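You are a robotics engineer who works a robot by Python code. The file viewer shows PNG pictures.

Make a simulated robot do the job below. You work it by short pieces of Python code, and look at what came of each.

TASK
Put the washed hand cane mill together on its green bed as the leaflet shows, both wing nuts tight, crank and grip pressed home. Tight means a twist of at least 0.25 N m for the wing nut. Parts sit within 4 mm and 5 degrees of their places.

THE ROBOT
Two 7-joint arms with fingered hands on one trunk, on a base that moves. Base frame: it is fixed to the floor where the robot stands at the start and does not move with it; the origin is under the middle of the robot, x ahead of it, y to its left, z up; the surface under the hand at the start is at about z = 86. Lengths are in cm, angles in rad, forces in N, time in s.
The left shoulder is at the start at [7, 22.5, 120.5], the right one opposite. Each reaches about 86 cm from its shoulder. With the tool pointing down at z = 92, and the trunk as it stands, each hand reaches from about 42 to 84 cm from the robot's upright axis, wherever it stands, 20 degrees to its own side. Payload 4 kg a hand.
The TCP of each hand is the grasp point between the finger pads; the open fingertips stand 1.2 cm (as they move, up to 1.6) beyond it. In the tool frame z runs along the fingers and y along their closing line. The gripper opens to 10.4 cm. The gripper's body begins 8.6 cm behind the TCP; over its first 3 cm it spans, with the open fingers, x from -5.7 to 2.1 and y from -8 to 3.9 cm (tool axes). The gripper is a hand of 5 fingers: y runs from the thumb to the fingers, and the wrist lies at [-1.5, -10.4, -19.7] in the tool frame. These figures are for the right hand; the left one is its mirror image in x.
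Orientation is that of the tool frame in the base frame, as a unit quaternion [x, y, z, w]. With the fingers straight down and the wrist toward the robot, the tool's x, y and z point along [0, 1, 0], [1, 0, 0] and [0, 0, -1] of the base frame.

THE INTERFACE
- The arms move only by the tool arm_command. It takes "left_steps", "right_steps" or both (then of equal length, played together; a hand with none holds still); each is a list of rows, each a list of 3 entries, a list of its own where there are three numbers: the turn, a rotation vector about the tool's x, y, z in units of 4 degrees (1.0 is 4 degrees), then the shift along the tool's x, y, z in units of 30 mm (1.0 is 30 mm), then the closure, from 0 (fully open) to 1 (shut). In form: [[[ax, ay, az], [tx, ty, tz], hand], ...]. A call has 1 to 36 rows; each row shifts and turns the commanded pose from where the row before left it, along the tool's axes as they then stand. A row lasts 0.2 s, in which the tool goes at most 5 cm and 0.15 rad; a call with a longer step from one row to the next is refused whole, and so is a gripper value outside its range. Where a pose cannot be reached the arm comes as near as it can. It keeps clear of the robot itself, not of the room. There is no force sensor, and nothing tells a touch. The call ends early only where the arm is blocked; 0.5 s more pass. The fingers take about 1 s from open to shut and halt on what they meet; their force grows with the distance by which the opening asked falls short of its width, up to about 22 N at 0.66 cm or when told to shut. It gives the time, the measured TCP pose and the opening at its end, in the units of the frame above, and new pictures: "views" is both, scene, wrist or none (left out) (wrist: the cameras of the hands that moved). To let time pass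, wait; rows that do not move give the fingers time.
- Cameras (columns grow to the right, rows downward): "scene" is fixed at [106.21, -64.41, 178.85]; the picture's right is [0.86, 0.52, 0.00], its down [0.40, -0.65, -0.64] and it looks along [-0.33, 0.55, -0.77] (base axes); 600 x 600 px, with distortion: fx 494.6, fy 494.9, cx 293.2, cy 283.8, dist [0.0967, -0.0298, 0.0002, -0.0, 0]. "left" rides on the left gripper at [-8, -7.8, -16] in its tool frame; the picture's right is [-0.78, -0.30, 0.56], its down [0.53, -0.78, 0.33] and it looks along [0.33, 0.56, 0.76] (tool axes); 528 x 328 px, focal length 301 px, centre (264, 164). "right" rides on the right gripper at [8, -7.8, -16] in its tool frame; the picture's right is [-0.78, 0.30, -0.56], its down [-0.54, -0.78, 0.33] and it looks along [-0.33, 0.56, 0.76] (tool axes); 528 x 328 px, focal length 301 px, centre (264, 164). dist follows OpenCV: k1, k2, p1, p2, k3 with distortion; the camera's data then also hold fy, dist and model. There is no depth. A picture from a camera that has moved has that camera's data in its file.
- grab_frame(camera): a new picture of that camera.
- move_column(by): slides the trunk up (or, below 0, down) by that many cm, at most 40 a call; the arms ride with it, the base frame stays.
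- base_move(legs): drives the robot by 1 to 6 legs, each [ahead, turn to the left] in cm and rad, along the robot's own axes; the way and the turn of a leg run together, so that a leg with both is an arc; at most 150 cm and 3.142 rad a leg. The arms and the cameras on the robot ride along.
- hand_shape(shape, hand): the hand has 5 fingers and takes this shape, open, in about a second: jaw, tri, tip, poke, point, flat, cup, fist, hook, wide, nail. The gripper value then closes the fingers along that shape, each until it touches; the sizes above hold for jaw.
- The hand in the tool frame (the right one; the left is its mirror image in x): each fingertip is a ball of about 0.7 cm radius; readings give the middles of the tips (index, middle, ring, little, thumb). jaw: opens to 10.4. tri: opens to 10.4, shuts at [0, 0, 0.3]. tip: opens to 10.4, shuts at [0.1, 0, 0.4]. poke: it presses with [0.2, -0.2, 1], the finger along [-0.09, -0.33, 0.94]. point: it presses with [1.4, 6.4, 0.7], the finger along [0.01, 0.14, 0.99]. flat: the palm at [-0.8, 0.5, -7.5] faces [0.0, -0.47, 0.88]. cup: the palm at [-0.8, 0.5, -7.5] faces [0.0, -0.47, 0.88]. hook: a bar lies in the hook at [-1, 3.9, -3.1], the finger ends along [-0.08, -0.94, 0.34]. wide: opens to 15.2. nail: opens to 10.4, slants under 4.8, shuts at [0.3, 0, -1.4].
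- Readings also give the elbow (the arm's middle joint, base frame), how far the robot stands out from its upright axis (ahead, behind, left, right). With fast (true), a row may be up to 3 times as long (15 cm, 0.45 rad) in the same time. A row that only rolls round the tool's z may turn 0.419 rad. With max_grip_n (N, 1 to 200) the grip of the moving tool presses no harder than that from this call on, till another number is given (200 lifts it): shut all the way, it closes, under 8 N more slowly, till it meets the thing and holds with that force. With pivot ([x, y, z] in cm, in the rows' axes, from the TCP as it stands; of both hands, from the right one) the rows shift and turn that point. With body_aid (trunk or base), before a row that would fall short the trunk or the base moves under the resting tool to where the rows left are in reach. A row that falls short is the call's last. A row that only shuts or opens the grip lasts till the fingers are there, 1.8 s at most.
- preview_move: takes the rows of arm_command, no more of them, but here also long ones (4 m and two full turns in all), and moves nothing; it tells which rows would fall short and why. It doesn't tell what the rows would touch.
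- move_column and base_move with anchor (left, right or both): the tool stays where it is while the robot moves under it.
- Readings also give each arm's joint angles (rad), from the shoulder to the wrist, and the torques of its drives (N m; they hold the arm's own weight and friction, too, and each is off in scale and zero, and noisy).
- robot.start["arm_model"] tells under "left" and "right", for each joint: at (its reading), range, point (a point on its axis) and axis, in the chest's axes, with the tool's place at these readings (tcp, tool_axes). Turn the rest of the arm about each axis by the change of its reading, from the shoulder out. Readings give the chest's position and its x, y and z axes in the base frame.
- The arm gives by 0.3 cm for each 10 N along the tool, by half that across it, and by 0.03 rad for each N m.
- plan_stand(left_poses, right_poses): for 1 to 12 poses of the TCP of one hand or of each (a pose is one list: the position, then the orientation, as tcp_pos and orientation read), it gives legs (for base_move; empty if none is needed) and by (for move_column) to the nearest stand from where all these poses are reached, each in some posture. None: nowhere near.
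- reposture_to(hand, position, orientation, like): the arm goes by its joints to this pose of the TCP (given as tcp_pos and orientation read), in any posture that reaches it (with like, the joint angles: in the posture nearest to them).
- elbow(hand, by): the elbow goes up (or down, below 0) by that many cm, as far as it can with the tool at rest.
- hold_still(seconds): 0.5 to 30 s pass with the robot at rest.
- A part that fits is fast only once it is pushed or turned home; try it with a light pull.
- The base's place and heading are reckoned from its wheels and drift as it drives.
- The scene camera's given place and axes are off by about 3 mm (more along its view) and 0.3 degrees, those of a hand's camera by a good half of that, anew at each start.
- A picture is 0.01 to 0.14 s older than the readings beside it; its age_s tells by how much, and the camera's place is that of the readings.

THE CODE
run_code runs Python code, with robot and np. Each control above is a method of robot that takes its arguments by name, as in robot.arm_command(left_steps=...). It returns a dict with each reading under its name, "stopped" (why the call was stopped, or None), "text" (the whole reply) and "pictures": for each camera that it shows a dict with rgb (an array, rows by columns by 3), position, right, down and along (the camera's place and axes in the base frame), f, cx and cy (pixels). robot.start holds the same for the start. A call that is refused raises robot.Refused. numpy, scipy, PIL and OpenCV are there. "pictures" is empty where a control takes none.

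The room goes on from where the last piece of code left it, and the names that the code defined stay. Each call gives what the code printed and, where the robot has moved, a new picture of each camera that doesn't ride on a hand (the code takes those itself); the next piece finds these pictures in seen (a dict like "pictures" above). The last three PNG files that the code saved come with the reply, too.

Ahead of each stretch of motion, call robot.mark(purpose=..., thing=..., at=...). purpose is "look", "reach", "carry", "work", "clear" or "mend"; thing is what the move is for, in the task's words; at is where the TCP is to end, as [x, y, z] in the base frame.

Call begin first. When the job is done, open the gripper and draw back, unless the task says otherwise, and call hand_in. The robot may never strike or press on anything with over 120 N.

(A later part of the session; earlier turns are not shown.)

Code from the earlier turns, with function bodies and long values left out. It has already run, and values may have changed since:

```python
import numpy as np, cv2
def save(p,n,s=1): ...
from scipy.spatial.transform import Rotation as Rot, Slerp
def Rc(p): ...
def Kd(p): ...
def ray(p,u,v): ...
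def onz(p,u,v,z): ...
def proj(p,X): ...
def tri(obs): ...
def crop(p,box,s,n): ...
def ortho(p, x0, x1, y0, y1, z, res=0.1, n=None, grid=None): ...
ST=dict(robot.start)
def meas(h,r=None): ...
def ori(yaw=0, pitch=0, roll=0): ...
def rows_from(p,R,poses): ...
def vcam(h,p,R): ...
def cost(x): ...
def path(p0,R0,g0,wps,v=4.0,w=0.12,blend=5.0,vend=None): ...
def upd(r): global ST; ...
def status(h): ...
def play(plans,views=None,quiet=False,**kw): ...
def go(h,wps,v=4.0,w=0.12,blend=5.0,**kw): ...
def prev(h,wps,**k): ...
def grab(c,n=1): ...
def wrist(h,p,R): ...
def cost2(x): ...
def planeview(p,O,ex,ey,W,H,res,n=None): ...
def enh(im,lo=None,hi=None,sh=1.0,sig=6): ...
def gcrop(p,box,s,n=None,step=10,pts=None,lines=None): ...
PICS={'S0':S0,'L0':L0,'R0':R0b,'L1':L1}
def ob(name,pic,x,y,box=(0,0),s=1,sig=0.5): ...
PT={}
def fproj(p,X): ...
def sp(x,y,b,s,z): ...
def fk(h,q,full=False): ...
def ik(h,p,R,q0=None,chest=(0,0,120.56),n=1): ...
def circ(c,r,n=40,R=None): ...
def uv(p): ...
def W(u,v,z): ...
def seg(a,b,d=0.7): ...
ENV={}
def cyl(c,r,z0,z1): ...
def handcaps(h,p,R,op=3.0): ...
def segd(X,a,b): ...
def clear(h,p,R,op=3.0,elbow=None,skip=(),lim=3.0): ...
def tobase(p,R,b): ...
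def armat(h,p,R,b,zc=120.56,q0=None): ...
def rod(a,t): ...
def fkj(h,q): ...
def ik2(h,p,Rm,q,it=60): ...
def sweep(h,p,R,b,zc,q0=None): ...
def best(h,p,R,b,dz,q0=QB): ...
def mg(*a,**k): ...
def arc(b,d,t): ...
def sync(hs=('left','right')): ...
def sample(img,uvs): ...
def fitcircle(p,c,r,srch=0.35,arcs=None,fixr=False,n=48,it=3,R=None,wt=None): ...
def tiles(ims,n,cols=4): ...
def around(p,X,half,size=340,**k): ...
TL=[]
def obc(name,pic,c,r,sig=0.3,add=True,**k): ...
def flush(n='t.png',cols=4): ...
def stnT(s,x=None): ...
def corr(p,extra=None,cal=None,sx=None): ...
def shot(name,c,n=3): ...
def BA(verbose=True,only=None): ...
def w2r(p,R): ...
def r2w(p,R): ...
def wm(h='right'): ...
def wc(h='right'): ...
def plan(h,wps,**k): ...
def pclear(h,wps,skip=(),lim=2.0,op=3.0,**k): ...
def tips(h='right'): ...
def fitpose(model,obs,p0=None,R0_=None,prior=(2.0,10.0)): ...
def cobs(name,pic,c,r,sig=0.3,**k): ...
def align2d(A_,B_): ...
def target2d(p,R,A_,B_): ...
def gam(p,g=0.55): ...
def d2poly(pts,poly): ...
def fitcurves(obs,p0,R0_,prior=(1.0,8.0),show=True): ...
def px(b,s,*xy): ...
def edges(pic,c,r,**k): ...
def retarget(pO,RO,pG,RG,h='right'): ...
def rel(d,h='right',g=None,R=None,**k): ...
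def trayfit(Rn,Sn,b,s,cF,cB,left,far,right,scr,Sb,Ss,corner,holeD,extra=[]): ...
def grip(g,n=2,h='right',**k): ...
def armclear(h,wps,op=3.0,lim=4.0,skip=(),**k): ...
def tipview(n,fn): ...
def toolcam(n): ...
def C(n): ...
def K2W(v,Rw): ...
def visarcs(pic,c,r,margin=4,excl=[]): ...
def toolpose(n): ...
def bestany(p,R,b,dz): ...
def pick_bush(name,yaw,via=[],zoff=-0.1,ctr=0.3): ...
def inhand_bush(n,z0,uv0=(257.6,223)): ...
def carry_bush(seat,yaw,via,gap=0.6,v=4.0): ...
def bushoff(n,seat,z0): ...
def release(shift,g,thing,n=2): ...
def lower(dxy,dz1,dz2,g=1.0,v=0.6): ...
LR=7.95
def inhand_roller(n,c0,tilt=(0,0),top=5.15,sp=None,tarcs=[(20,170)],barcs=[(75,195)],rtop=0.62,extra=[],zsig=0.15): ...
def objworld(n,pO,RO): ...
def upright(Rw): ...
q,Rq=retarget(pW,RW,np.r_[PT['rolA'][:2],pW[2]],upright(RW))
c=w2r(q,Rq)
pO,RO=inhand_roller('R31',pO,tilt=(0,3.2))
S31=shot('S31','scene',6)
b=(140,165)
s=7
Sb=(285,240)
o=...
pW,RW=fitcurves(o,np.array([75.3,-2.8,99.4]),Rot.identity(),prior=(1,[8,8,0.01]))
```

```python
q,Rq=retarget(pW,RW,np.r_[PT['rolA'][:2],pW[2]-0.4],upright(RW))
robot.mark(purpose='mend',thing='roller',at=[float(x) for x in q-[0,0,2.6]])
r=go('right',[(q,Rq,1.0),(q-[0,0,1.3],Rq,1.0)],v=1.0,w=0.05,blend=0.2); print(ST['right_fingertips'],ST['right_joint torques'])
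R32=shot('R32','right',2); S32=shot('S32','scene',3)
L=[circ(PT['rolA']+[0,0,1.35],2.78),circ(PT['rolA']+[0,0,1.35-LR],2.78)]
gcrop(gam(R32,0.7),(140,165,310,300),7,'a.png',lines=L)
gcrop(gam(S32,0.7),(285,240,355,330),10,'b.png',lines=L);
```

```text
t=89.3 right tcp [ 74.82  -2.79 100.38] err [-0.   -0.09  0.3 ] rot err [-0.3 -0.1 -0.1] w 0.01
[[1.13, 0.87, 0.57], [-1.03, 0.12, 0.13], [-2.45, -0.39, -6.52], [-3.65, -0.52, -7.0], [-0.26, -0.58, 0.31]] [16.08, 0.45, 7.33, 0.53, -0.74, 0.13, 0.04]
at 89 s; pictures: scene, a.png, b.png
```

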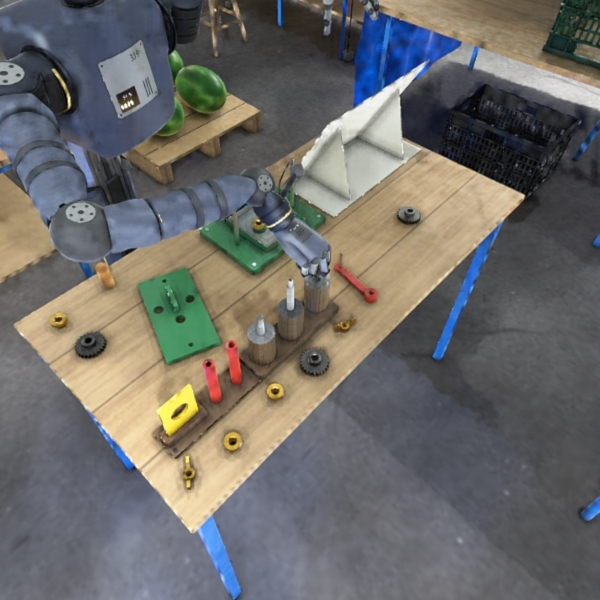

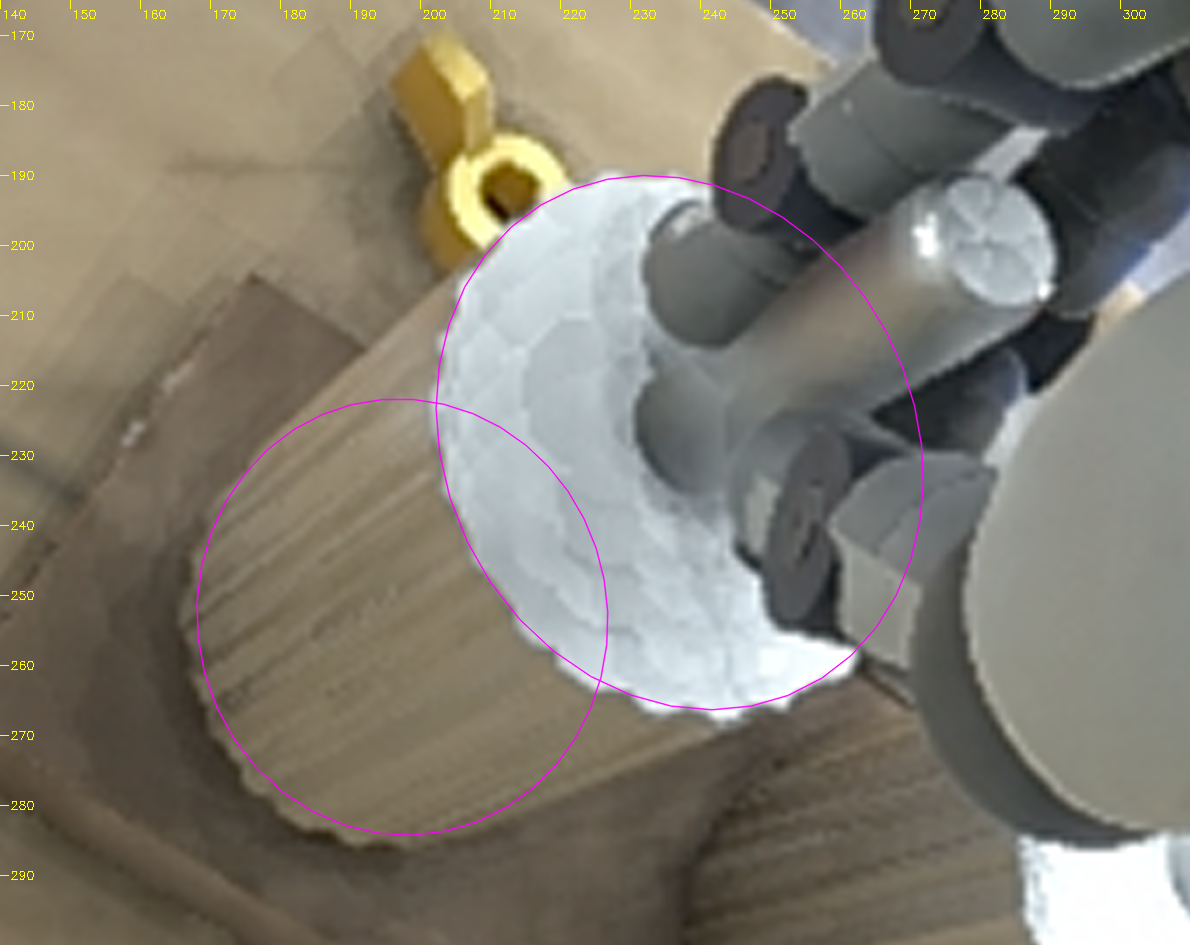

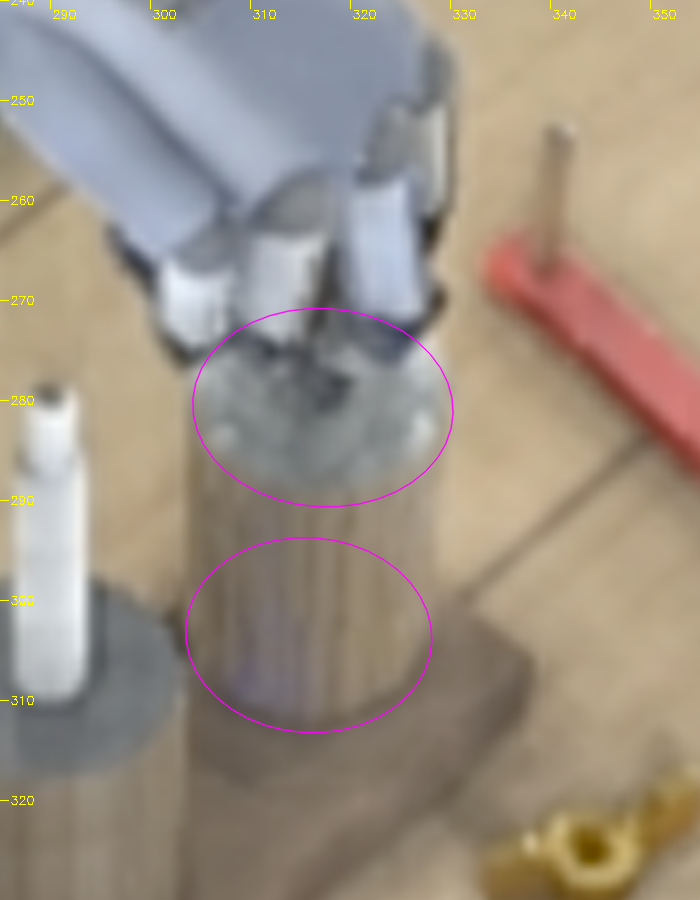

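```python
obc('nut2','R32',PT['nut2'],1.05,srch=0.2,arcs=[(-20,160)],fixr=True); obc('crank_hub','R32',PT['crank_hub'],1.5,srch=0.25); BA(verbose=False); TL.clear()
o=[(circ([0,0,0],2.78),'R32',px(b,s,620,172,475,265,437,340,432,425,462,520,517,625,640,705,725,720,800,703,857,665),0.8),
   (circ([0,0,-LR],2.78),'R32',px(b,s,192,555,180,620,203,710,243,780,305,828,400,844),0.8),
   (np.array([0,0,5.15]),'R32',px(b,s,996,241),0.7),
   (circ([0,0,0],2.78),'S32',px(Sb,10,192,400,220,455,320,492,410,462,447,400),0.6),
   (circ([0,0,-LR],2.78),'S32',px(Sb,10,215,695,300,720,380,705,420,660),0.6)]
pW,RW=fitcurves(o,np.array([75.1,-2.6,97.8]),Rot.identity(),prior=(1,[8,8,0.01]))
print('axis',RW.apply([0,0,1]).round(3),'stub',(pW+RW.apply([0,0,-LR-1.8])).round(2),PT['rolA'])
c,r_=obc('hole','S30',np.r_[PT['rolA'][:2],88.2],0.7,add=False,srch=0.15,arcs=[(-120,0)],fixr=True); flush()
```

```text
nut2 R32 [82.64 -2.86 87.18] r 1.05 rms 0.011
crank_hub R32 [83.91  8.09 87.87] r 1.49 rms 0.008
cost 29.2 n 163 {'scene': [-0.02, 0.03, 0.97, 0.18, -0.12, 0.12], 'left': [0.06, 0.07, -0.0, 0.1, -0.14, 0.05], 'right': [-0.09, -0.27, -0.14, 0.05, -0.16, -0.2]} {'B': [-0.18, -0.15, -0.04], 'M': [-0.18, -0.03, -0.03]}
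pose [75.02 -2.58 97.86] euler zyx [0.   0.56 0.63] sd [0.03 0.03 0.06 0.3  0.28 0.01] rms [0.7, 0.4, 1.0, 0.4, 1.2]
axis [ 0.01  -0.011  1.   ] stub [74.92 -2.48 88.11] [75.13964662 -2.62824213 96.12701847]
hole S30 [75.23 -2.69 88.2 ] r 0.70 rms 0.013
at 89 s; pictures: t.png
```

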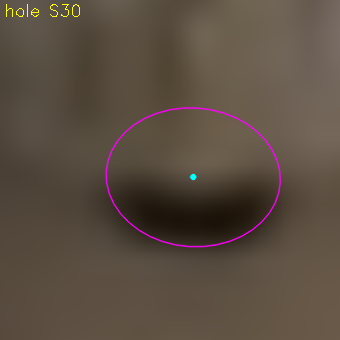

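```python
pc,Rc_=wc(); d=PT['rolA']-(pW+RW.apply([0,0,-LR-1.8])); d=np.array([d[0]+0.03,d[1]-0.02,0])
r=go('right',[(pc+[0,0,0.5],Rc_,1.0),(pc+d+[0,0,0.5],Rc_,1.0),(pc+d+[0,0,-0.35],Rc_,1.0)],v=0.5,blend=0.08); print(ST['right_fingertips'],ST['right_joint torques'])
R33=shot('R33','right',2); S33=shot('S33','scene',3)
L=[circ(PT['rolA']+[0,0,1.0],2.78),circ(PT['rolA']+[0,0,1.0-LR],2.78)]
tiles([gcrop(gam(R33,0.7),(140,165,310,300),5,lines=L),gcrop(gam(S33,0.7),(285,240,355,330),7.5,lines=L)],'a.png')
```

```text
t=90.4 right tcp [ 75.16  -2.91 100.28] err [ 0.09 -0.04  0.55] rot err [-0.  -0.2  0. ] w 0.01
[[1.13, 0.87, 0.57], [-1.03, 0.12, 0.13], [-2.45, -0.39, -6.52], [-3.65, -0.52, -7.0], [-0.27, -0.56, 0.16]] [13.08, 0.18, 5.81, -0.12, -0.26, 0.13, -0.03]
at 90 s; pictures: scene, a.png
```

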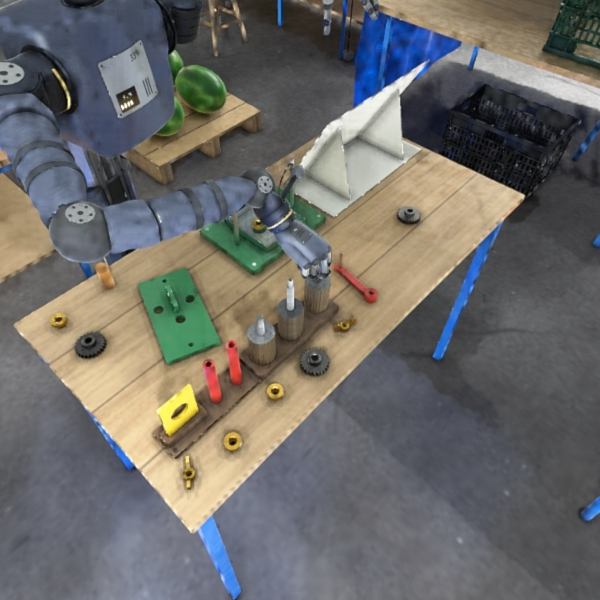

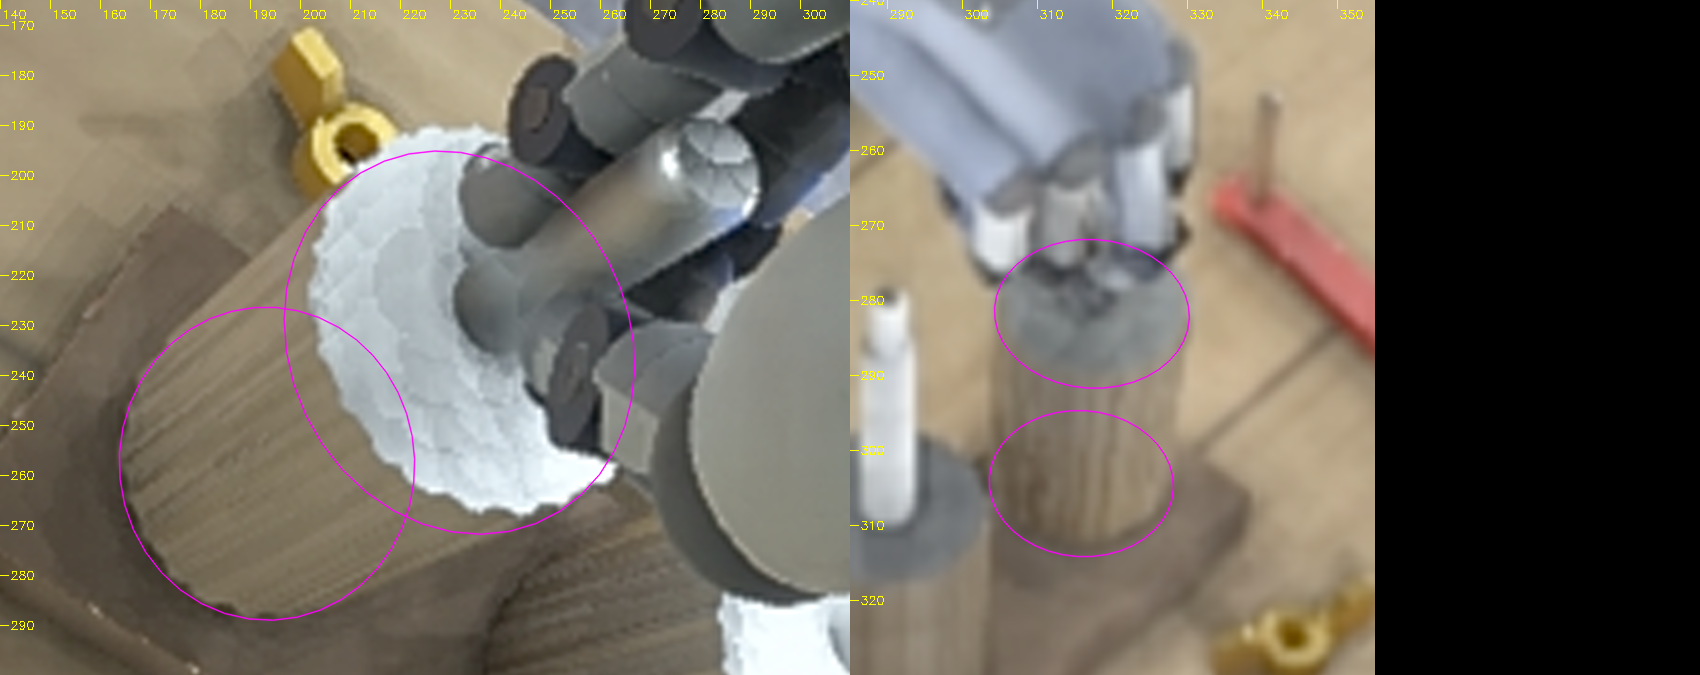

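```python
obc('nut2','R33',PT['nut2'],1.05,srch=0.2,arcs=[(-20,160)],fixr=True); obc('crank_hub','R33',PT['crank_hub'],1.5,srch=0.25); BA(verbose=False); TL.clear()
def fitroller(Rn,Sn,p0,R0_=None,yaw=-5,top=5.15,sp=None,sarcs=[(-130,10)],rarcs=None,show='a.png'):
    R0_=R0_ or Rot.identity(); p0=np.array(p0,float); b0=p0+R0_.apply([0,0,-LR])
    o=[(circ([0,0,0],2.78),Rn,edges(Rn,p0,2.78,srch=0.2,arcs=[(yaw+20,yaw+170)],fixr=True),1.0),
       (circ([0,0,-LR],2.78),Rn,edges(Rn,b0,2.78,srch=0.2,arcs=rarcs or [(yaw+85,yaw+205)],fixr=True,wt='sqrt'),1.0)]
    if Sn: o+=[(circ([0,0,0],2.78),Sn,edges(Sn,p0,2.78,srch=0.2,arcs=sarcs,fixr=True),1.0),(circ([0,0,-LR],2.78),Sn,edges(Sn,b0,2.78,srch=0.2,arcs=sarcs,fixr=True),1.2)]
    if sp is not None: o.append((np.array([0,0,top]),Rn,[sp],0.7))
    pW,RW=fitcurves(o,p0,R0_,prior=(1,[8,8,0.01]))
    print('axis',RW.apply([0,0,1]).round(3),'stub',(pW+RW.apply([0,0,-LR-1.75])).round(2))
    L=[circ(pW,2.78,R=RW),circ(pW+RW.apply([0,0,-LR]),2.78,R=RW),circ(pW+RW.apply([0,0,top]),0.6,R=RW)]
    TL.append(around(gam(C(Rn),0.7),pW-[0,0,2],6.5,lines=L))
    if Sn: TL.append(around(gam(C(Sn),0.7),pW-[0,0,3],6.5,lines=L))
    flush(cols=3); return pW,RW
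pW,RW=fitroller('R33','S33',[75.2,-2.7,97.8],sp=(140+714/5,165+162/5)); print(PT['rolA'])
```

```text
nut2 R33 [82.82 -2.84 87.17] r 1.05 rms 0.010
crank_hub R33 [84.05  8.14 87.87] r 1.50 rms 0.012
cost 30.4 n 167 {'scene': [-0.01, 0.01, 0.94, 0.18, -0.12, 0.12], 'left': [0.05, 0.07, -0.02, 0.1, -0.14, 0.06], 'right': [-0.08, -0.28, -0.16, 0.04, -0.16, -0.19]} {'B': [-0.18, -0.15, -0.04], 'M': [-0.19, -0.04, -0.04]}
R33 [75.3  -2.79 97.8 ] r 2.78
R33 [75.05 -2.61 89.85] r 2.78
S33 [75.2  -2.75 97.8 ] r 2.78
S33 [74.94 -2.68 89.85] r 2.78
pose [75.25 -2.73 97.89] euler zyx [0.02 1.88 1.17] sd [0.03 0.02 0.06 0.25 0.27 0.01] rms [0.5, 0.3, 0.2, 0.3, 1.0]
axis [ 0.033 -0.02   0.999] stub [74.93 -2.54 88.2 ]
[75.14240878 -2.6274138  96.14601833]
at 90 s; pictures: t.png
```

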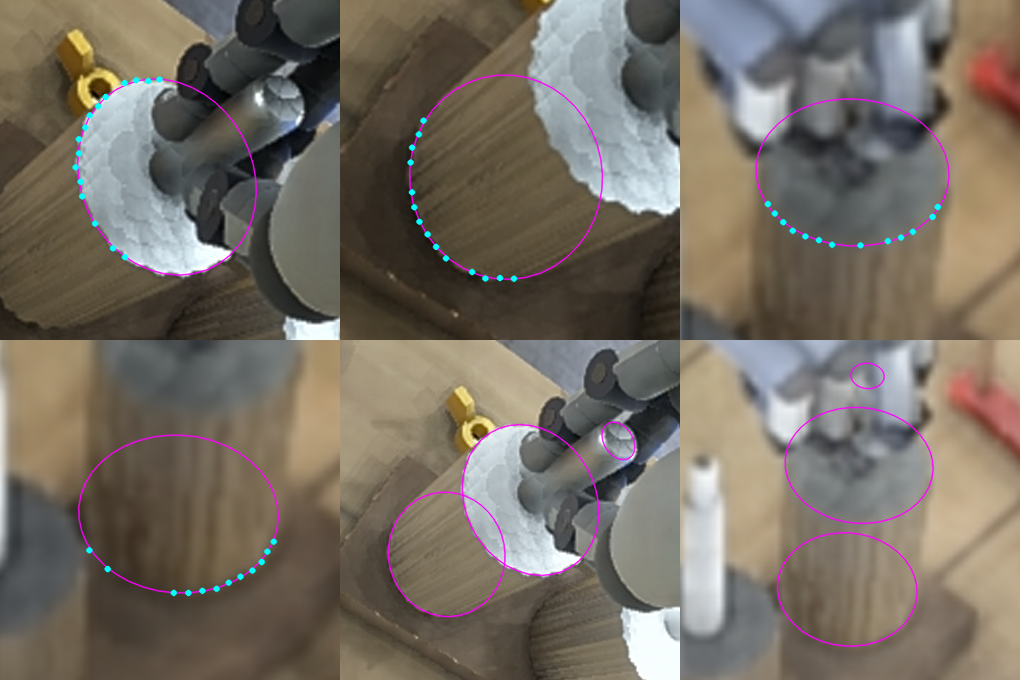

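```python
r=rel([0,0,1.05],v=0.8); print(ST['right_fingertips'],ST['right_joint torques'])
R34=shot('R34','right',2); S34=shot('S34','scene',4)
obc('nut2','R34',PT['nut2'],1.05,srch=0.25,arcs=[(-20,160)],fixr=True); obc('crank_hub','R34',PT['crank_hub'],1.5,srch=0.25); BA(verbose=False); TL.clear()
pW,RW=fitroller('R34','S34',pW+[0,0,0.4],Rot.from_euler('xy',[0.8,1.0],degrees=True)); print(PT['rolA'])
```

```text
t=92.0 right tcp [ 75.21  -2.81 100.85] err [0.14 0.06 0.07] rot err [-0.3 -0.1  0. ] w 0.01
[[1.13, 0.87, 0.57], [-1.03, 0.12, 0.13], [-2.45, -0.39, -6.52], [-3.65, -0.52, -7.0], [-0.28, -0.6, 0.17]] [19.55, 0.12, 9.39, 0.24, -1.51, 0.49, 0.15]
nut2 R34 [82.73 -3.01 87.2 ] r 1.05 rms 0.009
crank_hub R34 [83.96  7.97 87.89] r 1.50 rms 0.012
cost 30.9 n 171 {'scene': [-0.01, 0.02, 0.96, 0.18, -0.12, 0.12], 'left': [0.05, 0.07, -0.01, 0.1, -0.14, 0.05], 'right': [-0.09, -0.27, -0.15, 0.04, -0.16, -0.2]} {'B': [-0.18, -0.15, -0.04], 'M': [-0.18, -0.03, -0.04]}
R34 [75.44 -2.78 98.29] r 2.78
R34 [75.35 -2.68 90.34] r 2.78
S34 [75.34 -2.66 98.29] r 2.78
S34 [75.23 -2.59 90.34] r 2.78
pose [75.37 -2.73 98.42] euler zyx [-0.    0.5   0.64] sd [0.03 0.02 0.06 0.3  0.3  0.01] rms [0.4, 0.4, 0.1, 0.1]
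axis [ 0.009 -0.011  1.   ] stub [75.29 -2.62 88.72]
[75.14207887 -2.62832105 96.13598738]
at 92 s; pictures: scene, t.png
```

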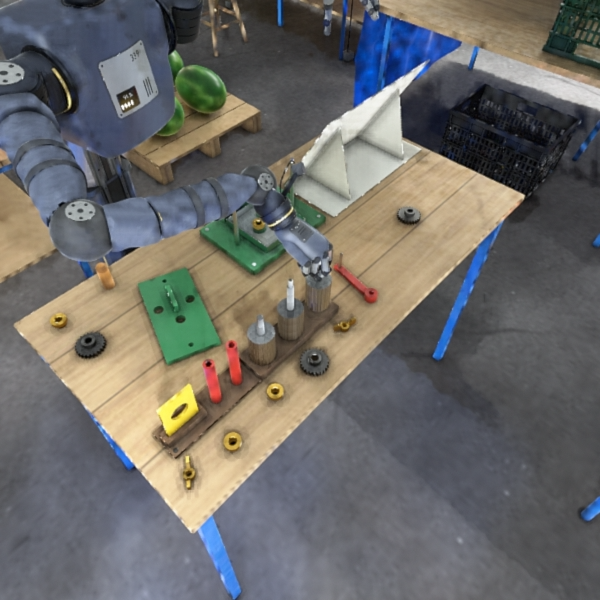

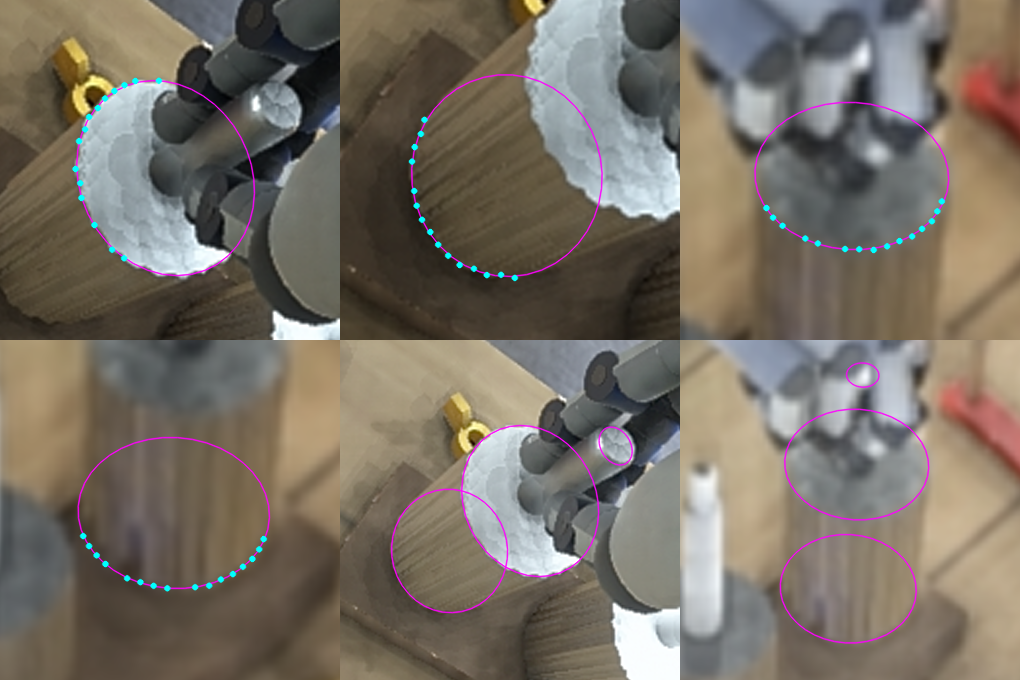

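```python
def carry_roller(pW,RW,seat,dyaw,vias,gap=0.6,lift=2.8,v=3.2):
    RG=Rot.from_euler('z',dyaw,degrees=True)*upright(RW); top=np.array(seat)+[0,0,gap+1.75+LR]
    q,Rq=retarget(pW,RW,top,RG); pc,Rc_=wc(); off=q-top; zc=max(q[2]+0.6,pc[2]+lift)
    wp=[(np.r_[pc[:2],pc[2]+lift],Rc_,1.0,2.0)]+[(np.r_[np.array(x)+off[:2],zc],Rq,1.0) for x in vias]+[(q+[0,0,0.0],Rq,1.0,1.8)]
    return wp,q,Rq
seatN=np.r_[PT['bushN'][:2]*0.5+PT['bossN'][:2]*0.5,90.23]
wp,q,Rq=carry_roller(pW,RW,seatN,10,[(62,9),(52,16)])
del ENV['rolA']
armclear('right',wp+[(q-[0,0,2.4],Rq,1.0)],op=1,v=3.2,blend=2.5)
if prev('right',wp+[(q-[0,0,2.4],Rq,1.0)],v=3.2,blend=2.5):
    robot.mark(purpose='carry',thing='roller',at=[float(x) for x in q-[0,0,2.35]])
    r=go('right',wp,v=3.2,blend=2.5); print(ST['right_fingertips'],ST['right_joint torques'],ST['right_elbow'])
    R35=shot('R35','right',3); S35=shot('S35','scene',5)
    top=seatN+[0,0,0.6+1.75+LR]; L=[circ(top,2.78),circ(top-[0,0,LR],2.78)]
    gcrop(gam(R35,0.7),(0,40,400,328),3.3,'a.png',lines=L,step=20,pts=np.array([PT[k] for k in ['scrNL','scrFL','bushF','bushD']]))
    gcrop(gam(S35,0.7),(225,150,305,240),10,'b.png',lines=L)
```

```text
clearance {'rolD': (2.5, 'curl', [75.0, -3.0, 102.0])} | joint margin 0.10 end q [ 1.29 -0.1  -1.76  2.07  0.56 -1.88  2.03] elbow [ 52. -13. 120.]
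17 every row is in reach
t=96.2 right tcp [ 46.91  17.3  102.81] err [ 0.13 -0.03 -0.08] rot err [-0.3  0.2 -0.3] w 0.01
[[1.3, 1.03, 0.58], [-0.93, 0.12, 0.07], [-2.45, -0.39, -6.52], [-3.65, -0.52, -7.0], [-0.05, -0.59, 0.23]] [12.79, -1.89, 7.91, 1.53, -1.65, -0.29, 0.12] [51.33, -12.49, 120.13]
Traceback (most recent call last):
  File "code80", line 16, in <module>
    gcrop(gam(R35,0.7),(0,40,400,328),3.3,'a.png',lines=L,step=20,pts=np.array([PT[k] for k in ['scrNL','scrFL','bushF','bushD']]))
                                                                                ~~^^^
KeyError: 'bushD'
at 96 s; pictures: scene
```

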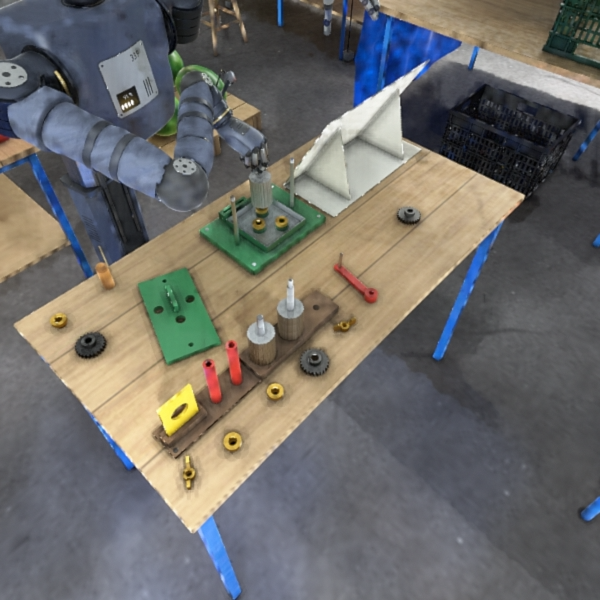

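```python
gcrop(gam(R35,0.7),(0,40,400,328),3.3,'a.png',lines=L,step=20,pts=np.array([PT[k] for k in ['scrNL','scrFL','bushF','rodL']]))
gcrop(gam(S35,0.7),(225,150,305,240),10,'b.png',lines=L);
```

```text
at 96 s; pictures: a.png, b.png
```

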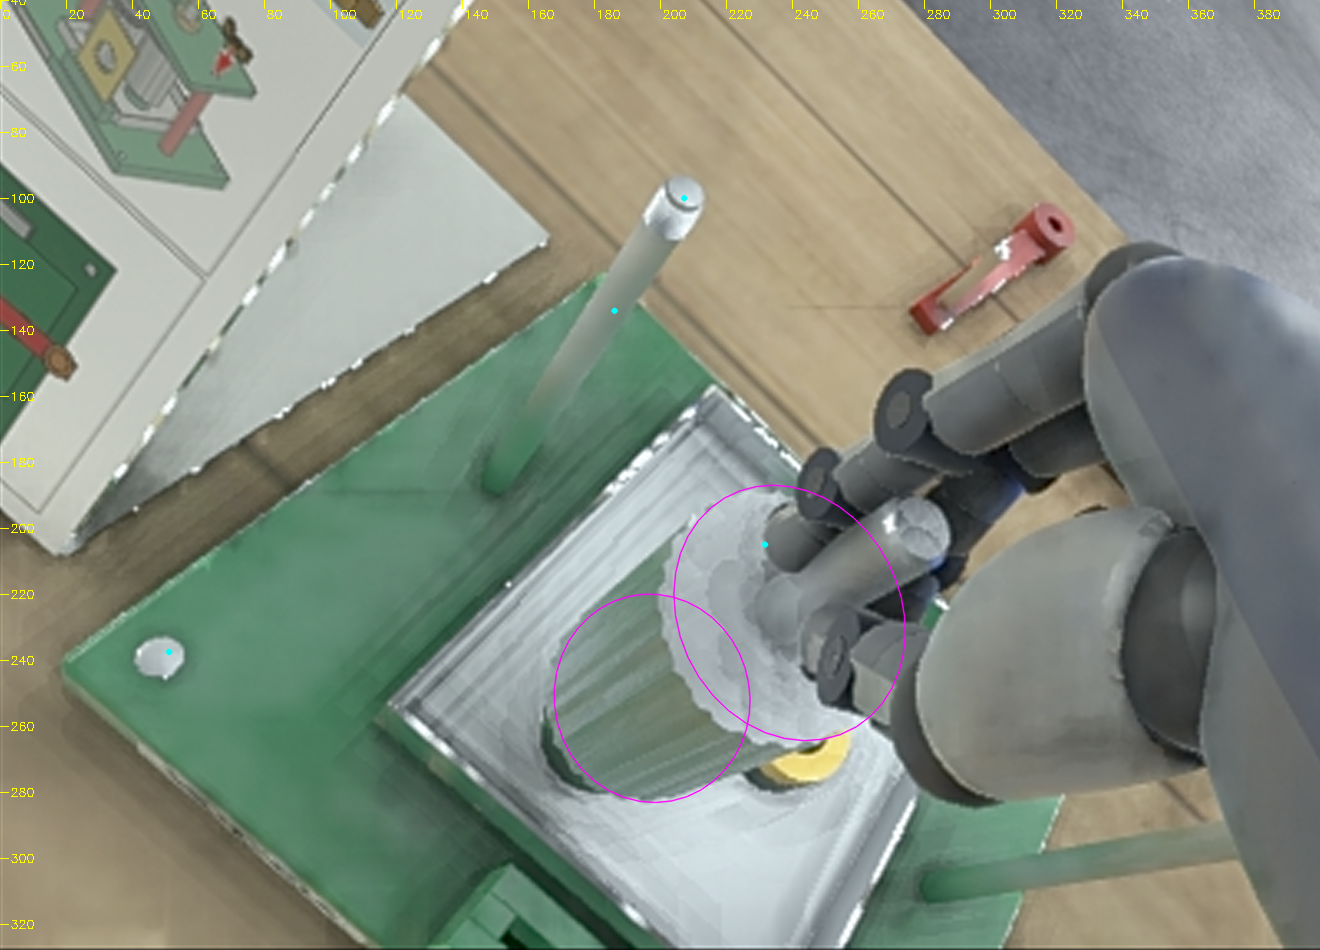

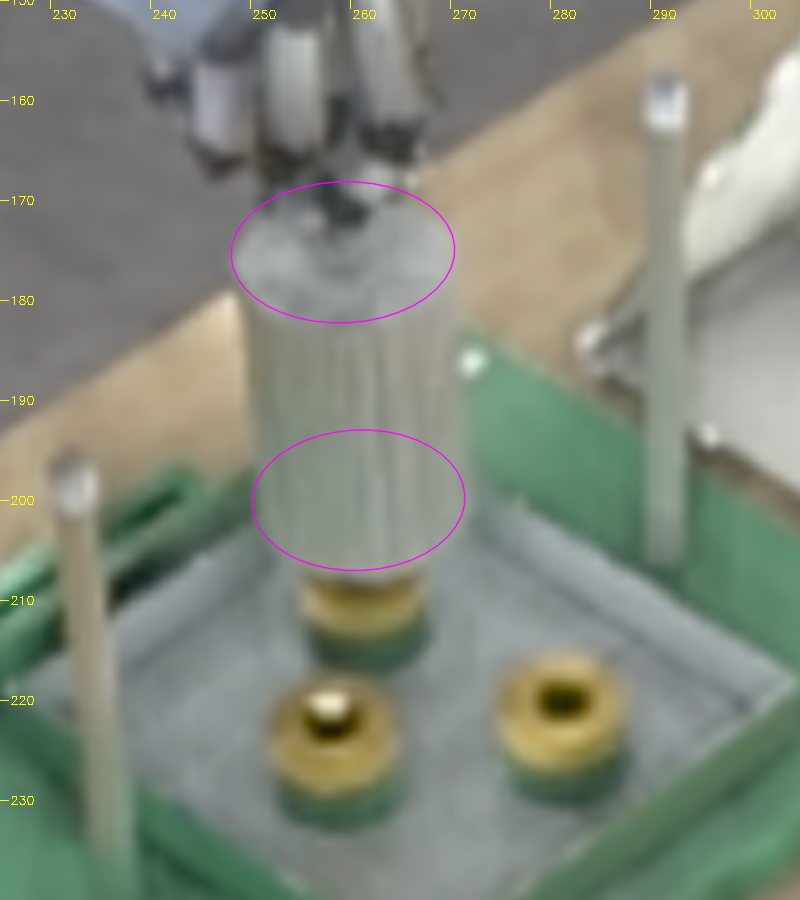

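```python
PICS['R35']['rgb']=gam(PICS['R35'],0.8)['rgb']
obc('scrNL','R35',onz(R35,160/3.3,40+657/3.3,88.08),0.5,srch=0.2,sig=0.4)
obc('crank_hub','R35',PT['crank_hub'],1.5,srch=0.3,sig=0.4)
obc('bushD','R35',np.r_[PT['bossD'][:2],90.22],1.65,srch=0.2,arcs=[(-170,-60)],fixr=True,sig=0.7)
ob('lfBack','R35',549,241,(0,40),3.3,1.0); ob('rodL','R35',683,191,(0,40),3.3,0.7)
BA(only=['bush','rodL','boss']); flush('c.png')
seatN=np.r_[PT['bushN'][:2],90.22]
pW,RW=fitroller('R35','S35',seatN+[0.05,0,0.5+1.75+LR],yaw=5,sp=(920/3.3,40+530/3.3),rarcs=[(90,125),(200,225)],sarcs=[(-130,15)]); print(seatN)
```

```text
scrNL R35 [43.17 28.41 88.08] r 0.50 rms 0.009
crank_hub R35 [83.9   8.07 87.88] r 1.50 rms 0.015
bushD R35 [49.55 12.17 90.22] r 1.65 rms 0.008
cost 36.3 n 183 {'scene': [0.02, 0.03, 0.93, 0.18, -0.1, 0.13], 'left': [0.01, 0.04, -0.02, 0.14, -0.19, 0.04], 'right': [-0.12, -0.23, -0.13, -0.01, -0.19, -0.2]} {'B': [-0.18, -0.16, -0.03], 'M': [-0.18, -0.06, -0.02]}
  bossF [54.32 15.96 89.24] 8
  bossD [49.68 12.14 89.25] 4
  bossN [47.05 17.53 89.25] 3
  rodL [ 52.33  24.35 103.27] 3
  rodLb [52.33 24.36 87.89] 2
  bush5 [ 78.37 -25.03  87.98] 2
  bush4 [ 77.09 -37.69  87.98] 3
  bush2 [ 47.58 -34.8   87.98] 2
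  bush3 [ 54.21 -41.23  87.98] 3
  bush6 [71.72 45.03 87.99] 2
  bushF [54.3  15.96 90.18] 2
  bushN [47.03 17.54 90.17] 2
  bushD [49.67 12.14 90.18] 2
R35 [ 46.86  17.61 100.42] r 2.78
R35 [47.19 17.67 92.47] r 2.78
S35 [ 47.14  17.44 100.42] r 2.78
S35 [47.26 17.47 92.47] r 2.78
pose [ 47.01  17.6  100.21] euler zyx [-0.   -1.34  0.33] sd [0.03 0.02 0.05 0.26 0.33 0.01] rms [0.6, 0.4, 0.2, 0.1, 0.6]
axis [-0.023 -0.006  1.   ] stub [47.23 17.65 90.52]
[47.03280886 17.53923433 90.22      ]
at 96 s; pictures: c.png, t.png
```

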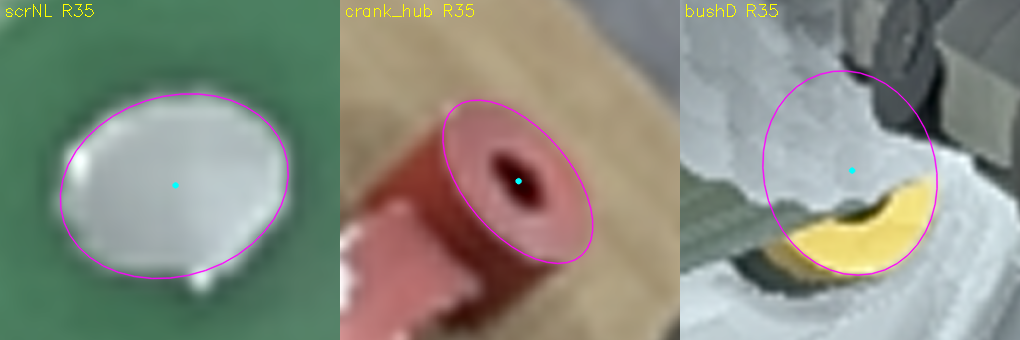

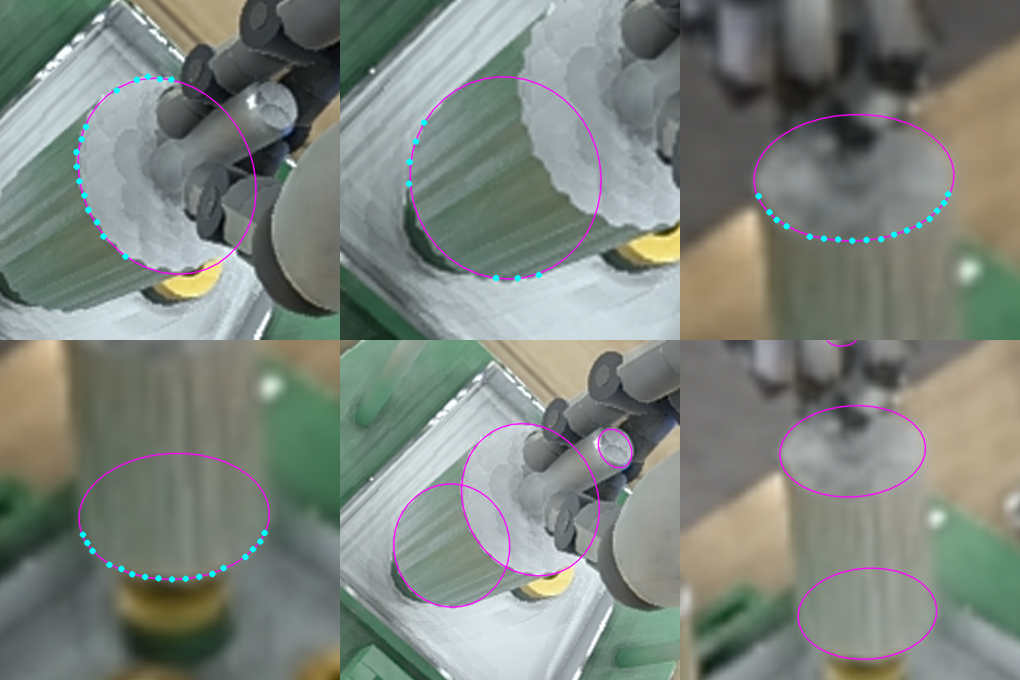

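```python
q,Rq=retarget(pW,RW,np.r_[seatN[:2],pW[2]],upright(RW))
def seq(wps,hold=1,**k):
    """like go, with a short dwell after the first waypoint so that the lagging arm does not cut the corner"""
    ps=plan('right',wps[:1],**k); ps+=[ps[-1]]*hold
    if len(wps)>1: ps+=path(*ps[-1],[tuple(w2r(w[0],w[1]))+tuple(w[2:]) for w in wps[1:]],**k)
    return play({'right':ps})
r=seq([(q,Rq,1.0),(q-[0,0,1.0],Rq,1.0)],v=0.5,w=0.02); print(ST['right_fingertips'],ST['right_joint torques'])
```

```text
t=97.7 right tcp [ 47.05  17.21 101.67] err [ 0.18 -0.07 -0.23] rot err [-0.1 -0.1 -0.2] w 0.01
[[1.19, 1.1, 0.52], [-0.93, 0.12, 0.07], [-2.45, -0.39, -6.52], [-3.65, -0.52, -7.0], [-0.05, -0.59, 0.23]] [12.96, -2.78, 8.01, 1.79, -1.72, -0.36, 0.13]
at 98 s; pictures: scene
```

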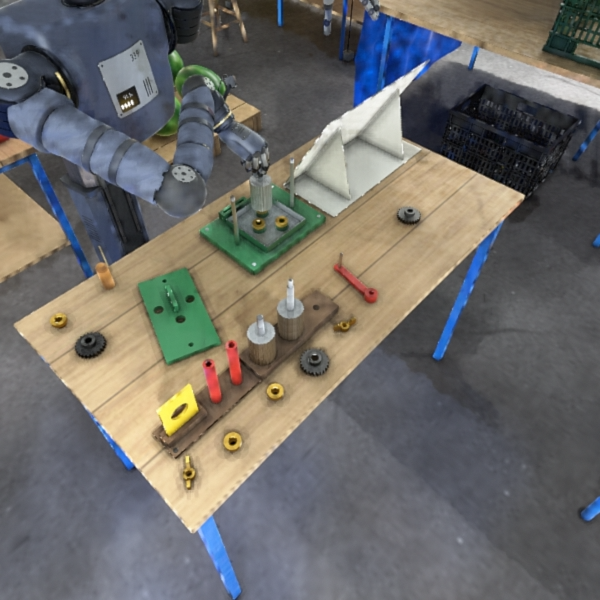

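```python
r=rel([0,0,-1.15],v=0.6); print(ST['right_fingertips'],ST['right_joint torques'])
R36=shot('R36','right',2); S36=shot('S36','scene',4)
pW,RW=fitroller('R36','S36',np.r_[seatN[:2],90.2+LR],yaw=5,rarcs=[(90,125),(200,225)],sarcs=[(-130,15)])
```

```text
t=98.4 right tcp [ 46.84  17.28 100.83] err [-0.03 -0.    0.08] rot err [-0.  -0.1 -0.2] w 0.01
[[1.19, 1.1, 0.52], [-0.93, 0.12, 0.07], [-2.45, -0.39, -6.52], [-3.65, -0.52, -7.0], [-0.05, -0.59, 0.23]] [11.97, -2.5, 6.54, 2.23, -0.91, -0.08, 0.04]
R36 [47.15 17.69 98.15] r 2.78
R36 [47.22 17.67 90.2 ] r 2.78
S36 [46.98 17.58 98.15] r 2.78
S36 [47.05 17.57 90.2 ] r 2.78
pose [47.15 17.69 98.17] euler zyx [ 0.   -0.32 -0.13] sd [0.03 0.02 0.05 0.36 0.41 0.01] rms [0.5, 0.2, 0.3, 0.3]
axis [-0.006  0.002  1.   ] stub [47.2  17.67 88.47]
at 98 s; pictures: scene, t.png
```

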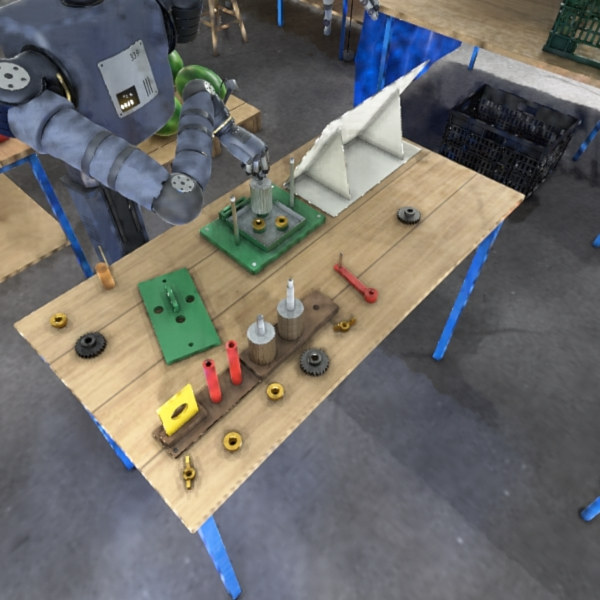

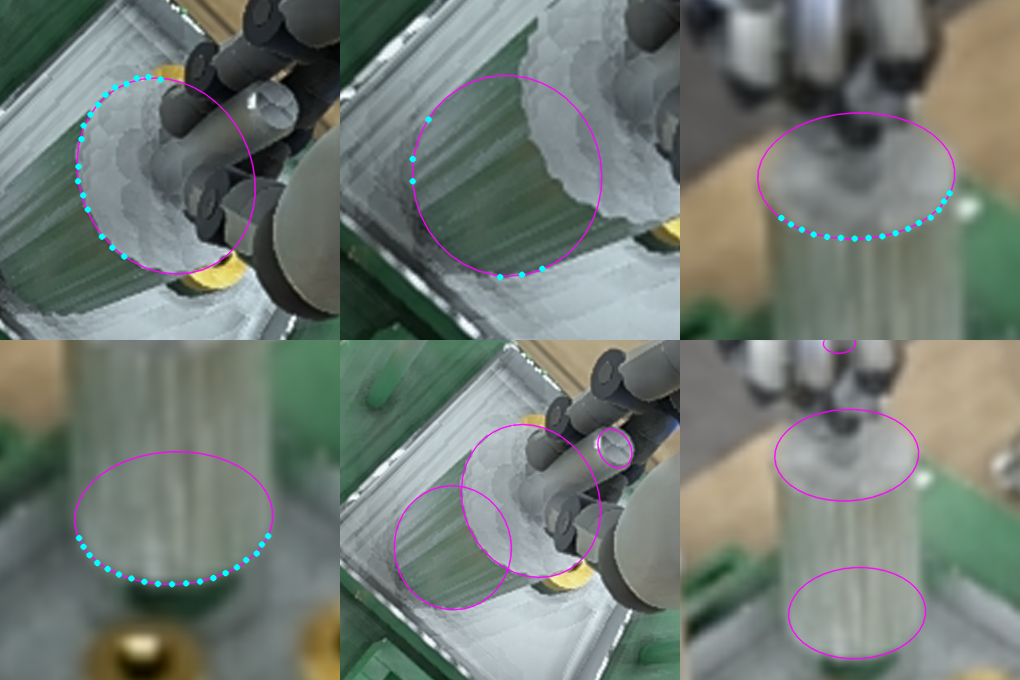

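```python
def addroller(name,c,top): ENV[name]=np.concatenate([cyl(c,2.8,90.2,98.15),cyl(c,0.65,98.15,top)])
addroller('mN',PT['bossN'],103.35)
pc,Rc_=wc()
release(Rc_.apply([-0.25,0.4,0]),0.7,'roller',n=3); print(ST['right_fingertips'])
pc,Rc_=wc()
Rr=ori(27); t=np.r_[PT['rolB'][:2],95.65]+Rr.apply([0,0.1,0])
wp=[(pc+[0,0,4.3],Rc_,0.7,2.5),((58,2,107),ori(15),0.4),(np.r_[t[:2],105]+[-2.5,0.5,0],Rr,0.25),(t+[0,0,5.5],Rr,0.25,2.5),(t,Rr,0.27,1.5)]
armclear('right',wp,op=7.6,blend=3,skip=['mN'],lim=3); armclear('right',wp[:2],op=3,blend=3,lim=3)
ok=prev('right',wp,blend=3)
```

```text
t=99.5 right tcp [ 47.41  17.06 100.59] err [ 0.12 -0.01 -0.17] rot err [-0.  -0.1 -0.2] w 2.69
[[1.02, 2.43, 0.46], [-0.86, 1.98, 0.33], [-2.46, -0.48, -6.25], [-3.67, -0.68, -6.74], [-0.05, -2.42, 0.26]]
clearance {'rolD': (1.7, 'fing', [67.0, -14.0, 105.0]), 'rolB': (-0.1, 'palm', [72.0, -19.0, 96.0])} | joint margin 0.03 end q [ 1.18  0.97 -1.45  1.68  1.1  -0.77  0.36] elbow [ 39. -44. 121.]
clearance {'mN': (0.8, 'thumb', [47.0, 17.0, 102.0])} | joint margin 0.03 end q [ 1.35  0.53 -1.43  2.21  0.8  -1.57  1.35] elbow [ 49. -33. 123.]
20 every row is in reach
at 99 s; pictures: scene
```

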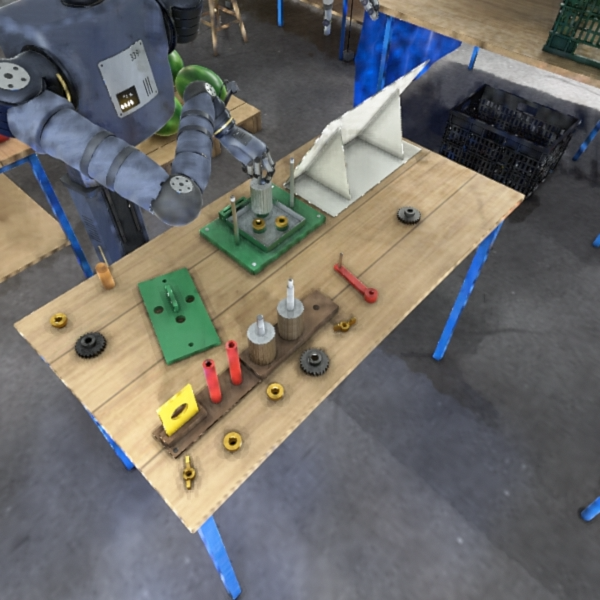

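```python
wp=[(pc+[0,0,4.3],Rc_,0.7,2.5),((57,0,107),ori(15),0.4),(np.r_[t[:2],105]+[-2.5,-0.8,0],Rr,0.25),(t+[0,0,5.5],Rr,0.25,2.5),(t,Rr,0.27,1.5)]
robot.mark(purpose='reach',thing='roller',at=[float(x) for x in t])
go('right',wp,blend=3); print(ST['right_fingertips'])
R37=shot('R37','right'); S37=shot('S37','scene',6)
gcrop(gam(R37,0.8),(100,100,400,328),4,'a.png',step=20,lines=[circ(PT['rolB'],2.78),circ(PT['rolBt'],0.6)])
gcrop(gam(S37,0.7),(225,150,305,240),8,'b.png',lines=[circ(np.r_[seatN[:2],98.15],2.78),circ(np.r_[seatN[:2],90.2],2.78)]);
```

```text
t=104.0 right tcp [ 71.96 -19.1   95.56] err [ 0.13 -0.02 -0.09] rot err [-0.4  0.1  0.2] w 7.65
[[0.93, 4.56, 0.33], [-0.9, 4.64, 0.47], [-2.5, -0.7, -5.48], [-3.6, -0.78, -6.18], [-0.06, -4.52, 0.32]]
at 104 s; pictures: scene, a.png, b.png
```

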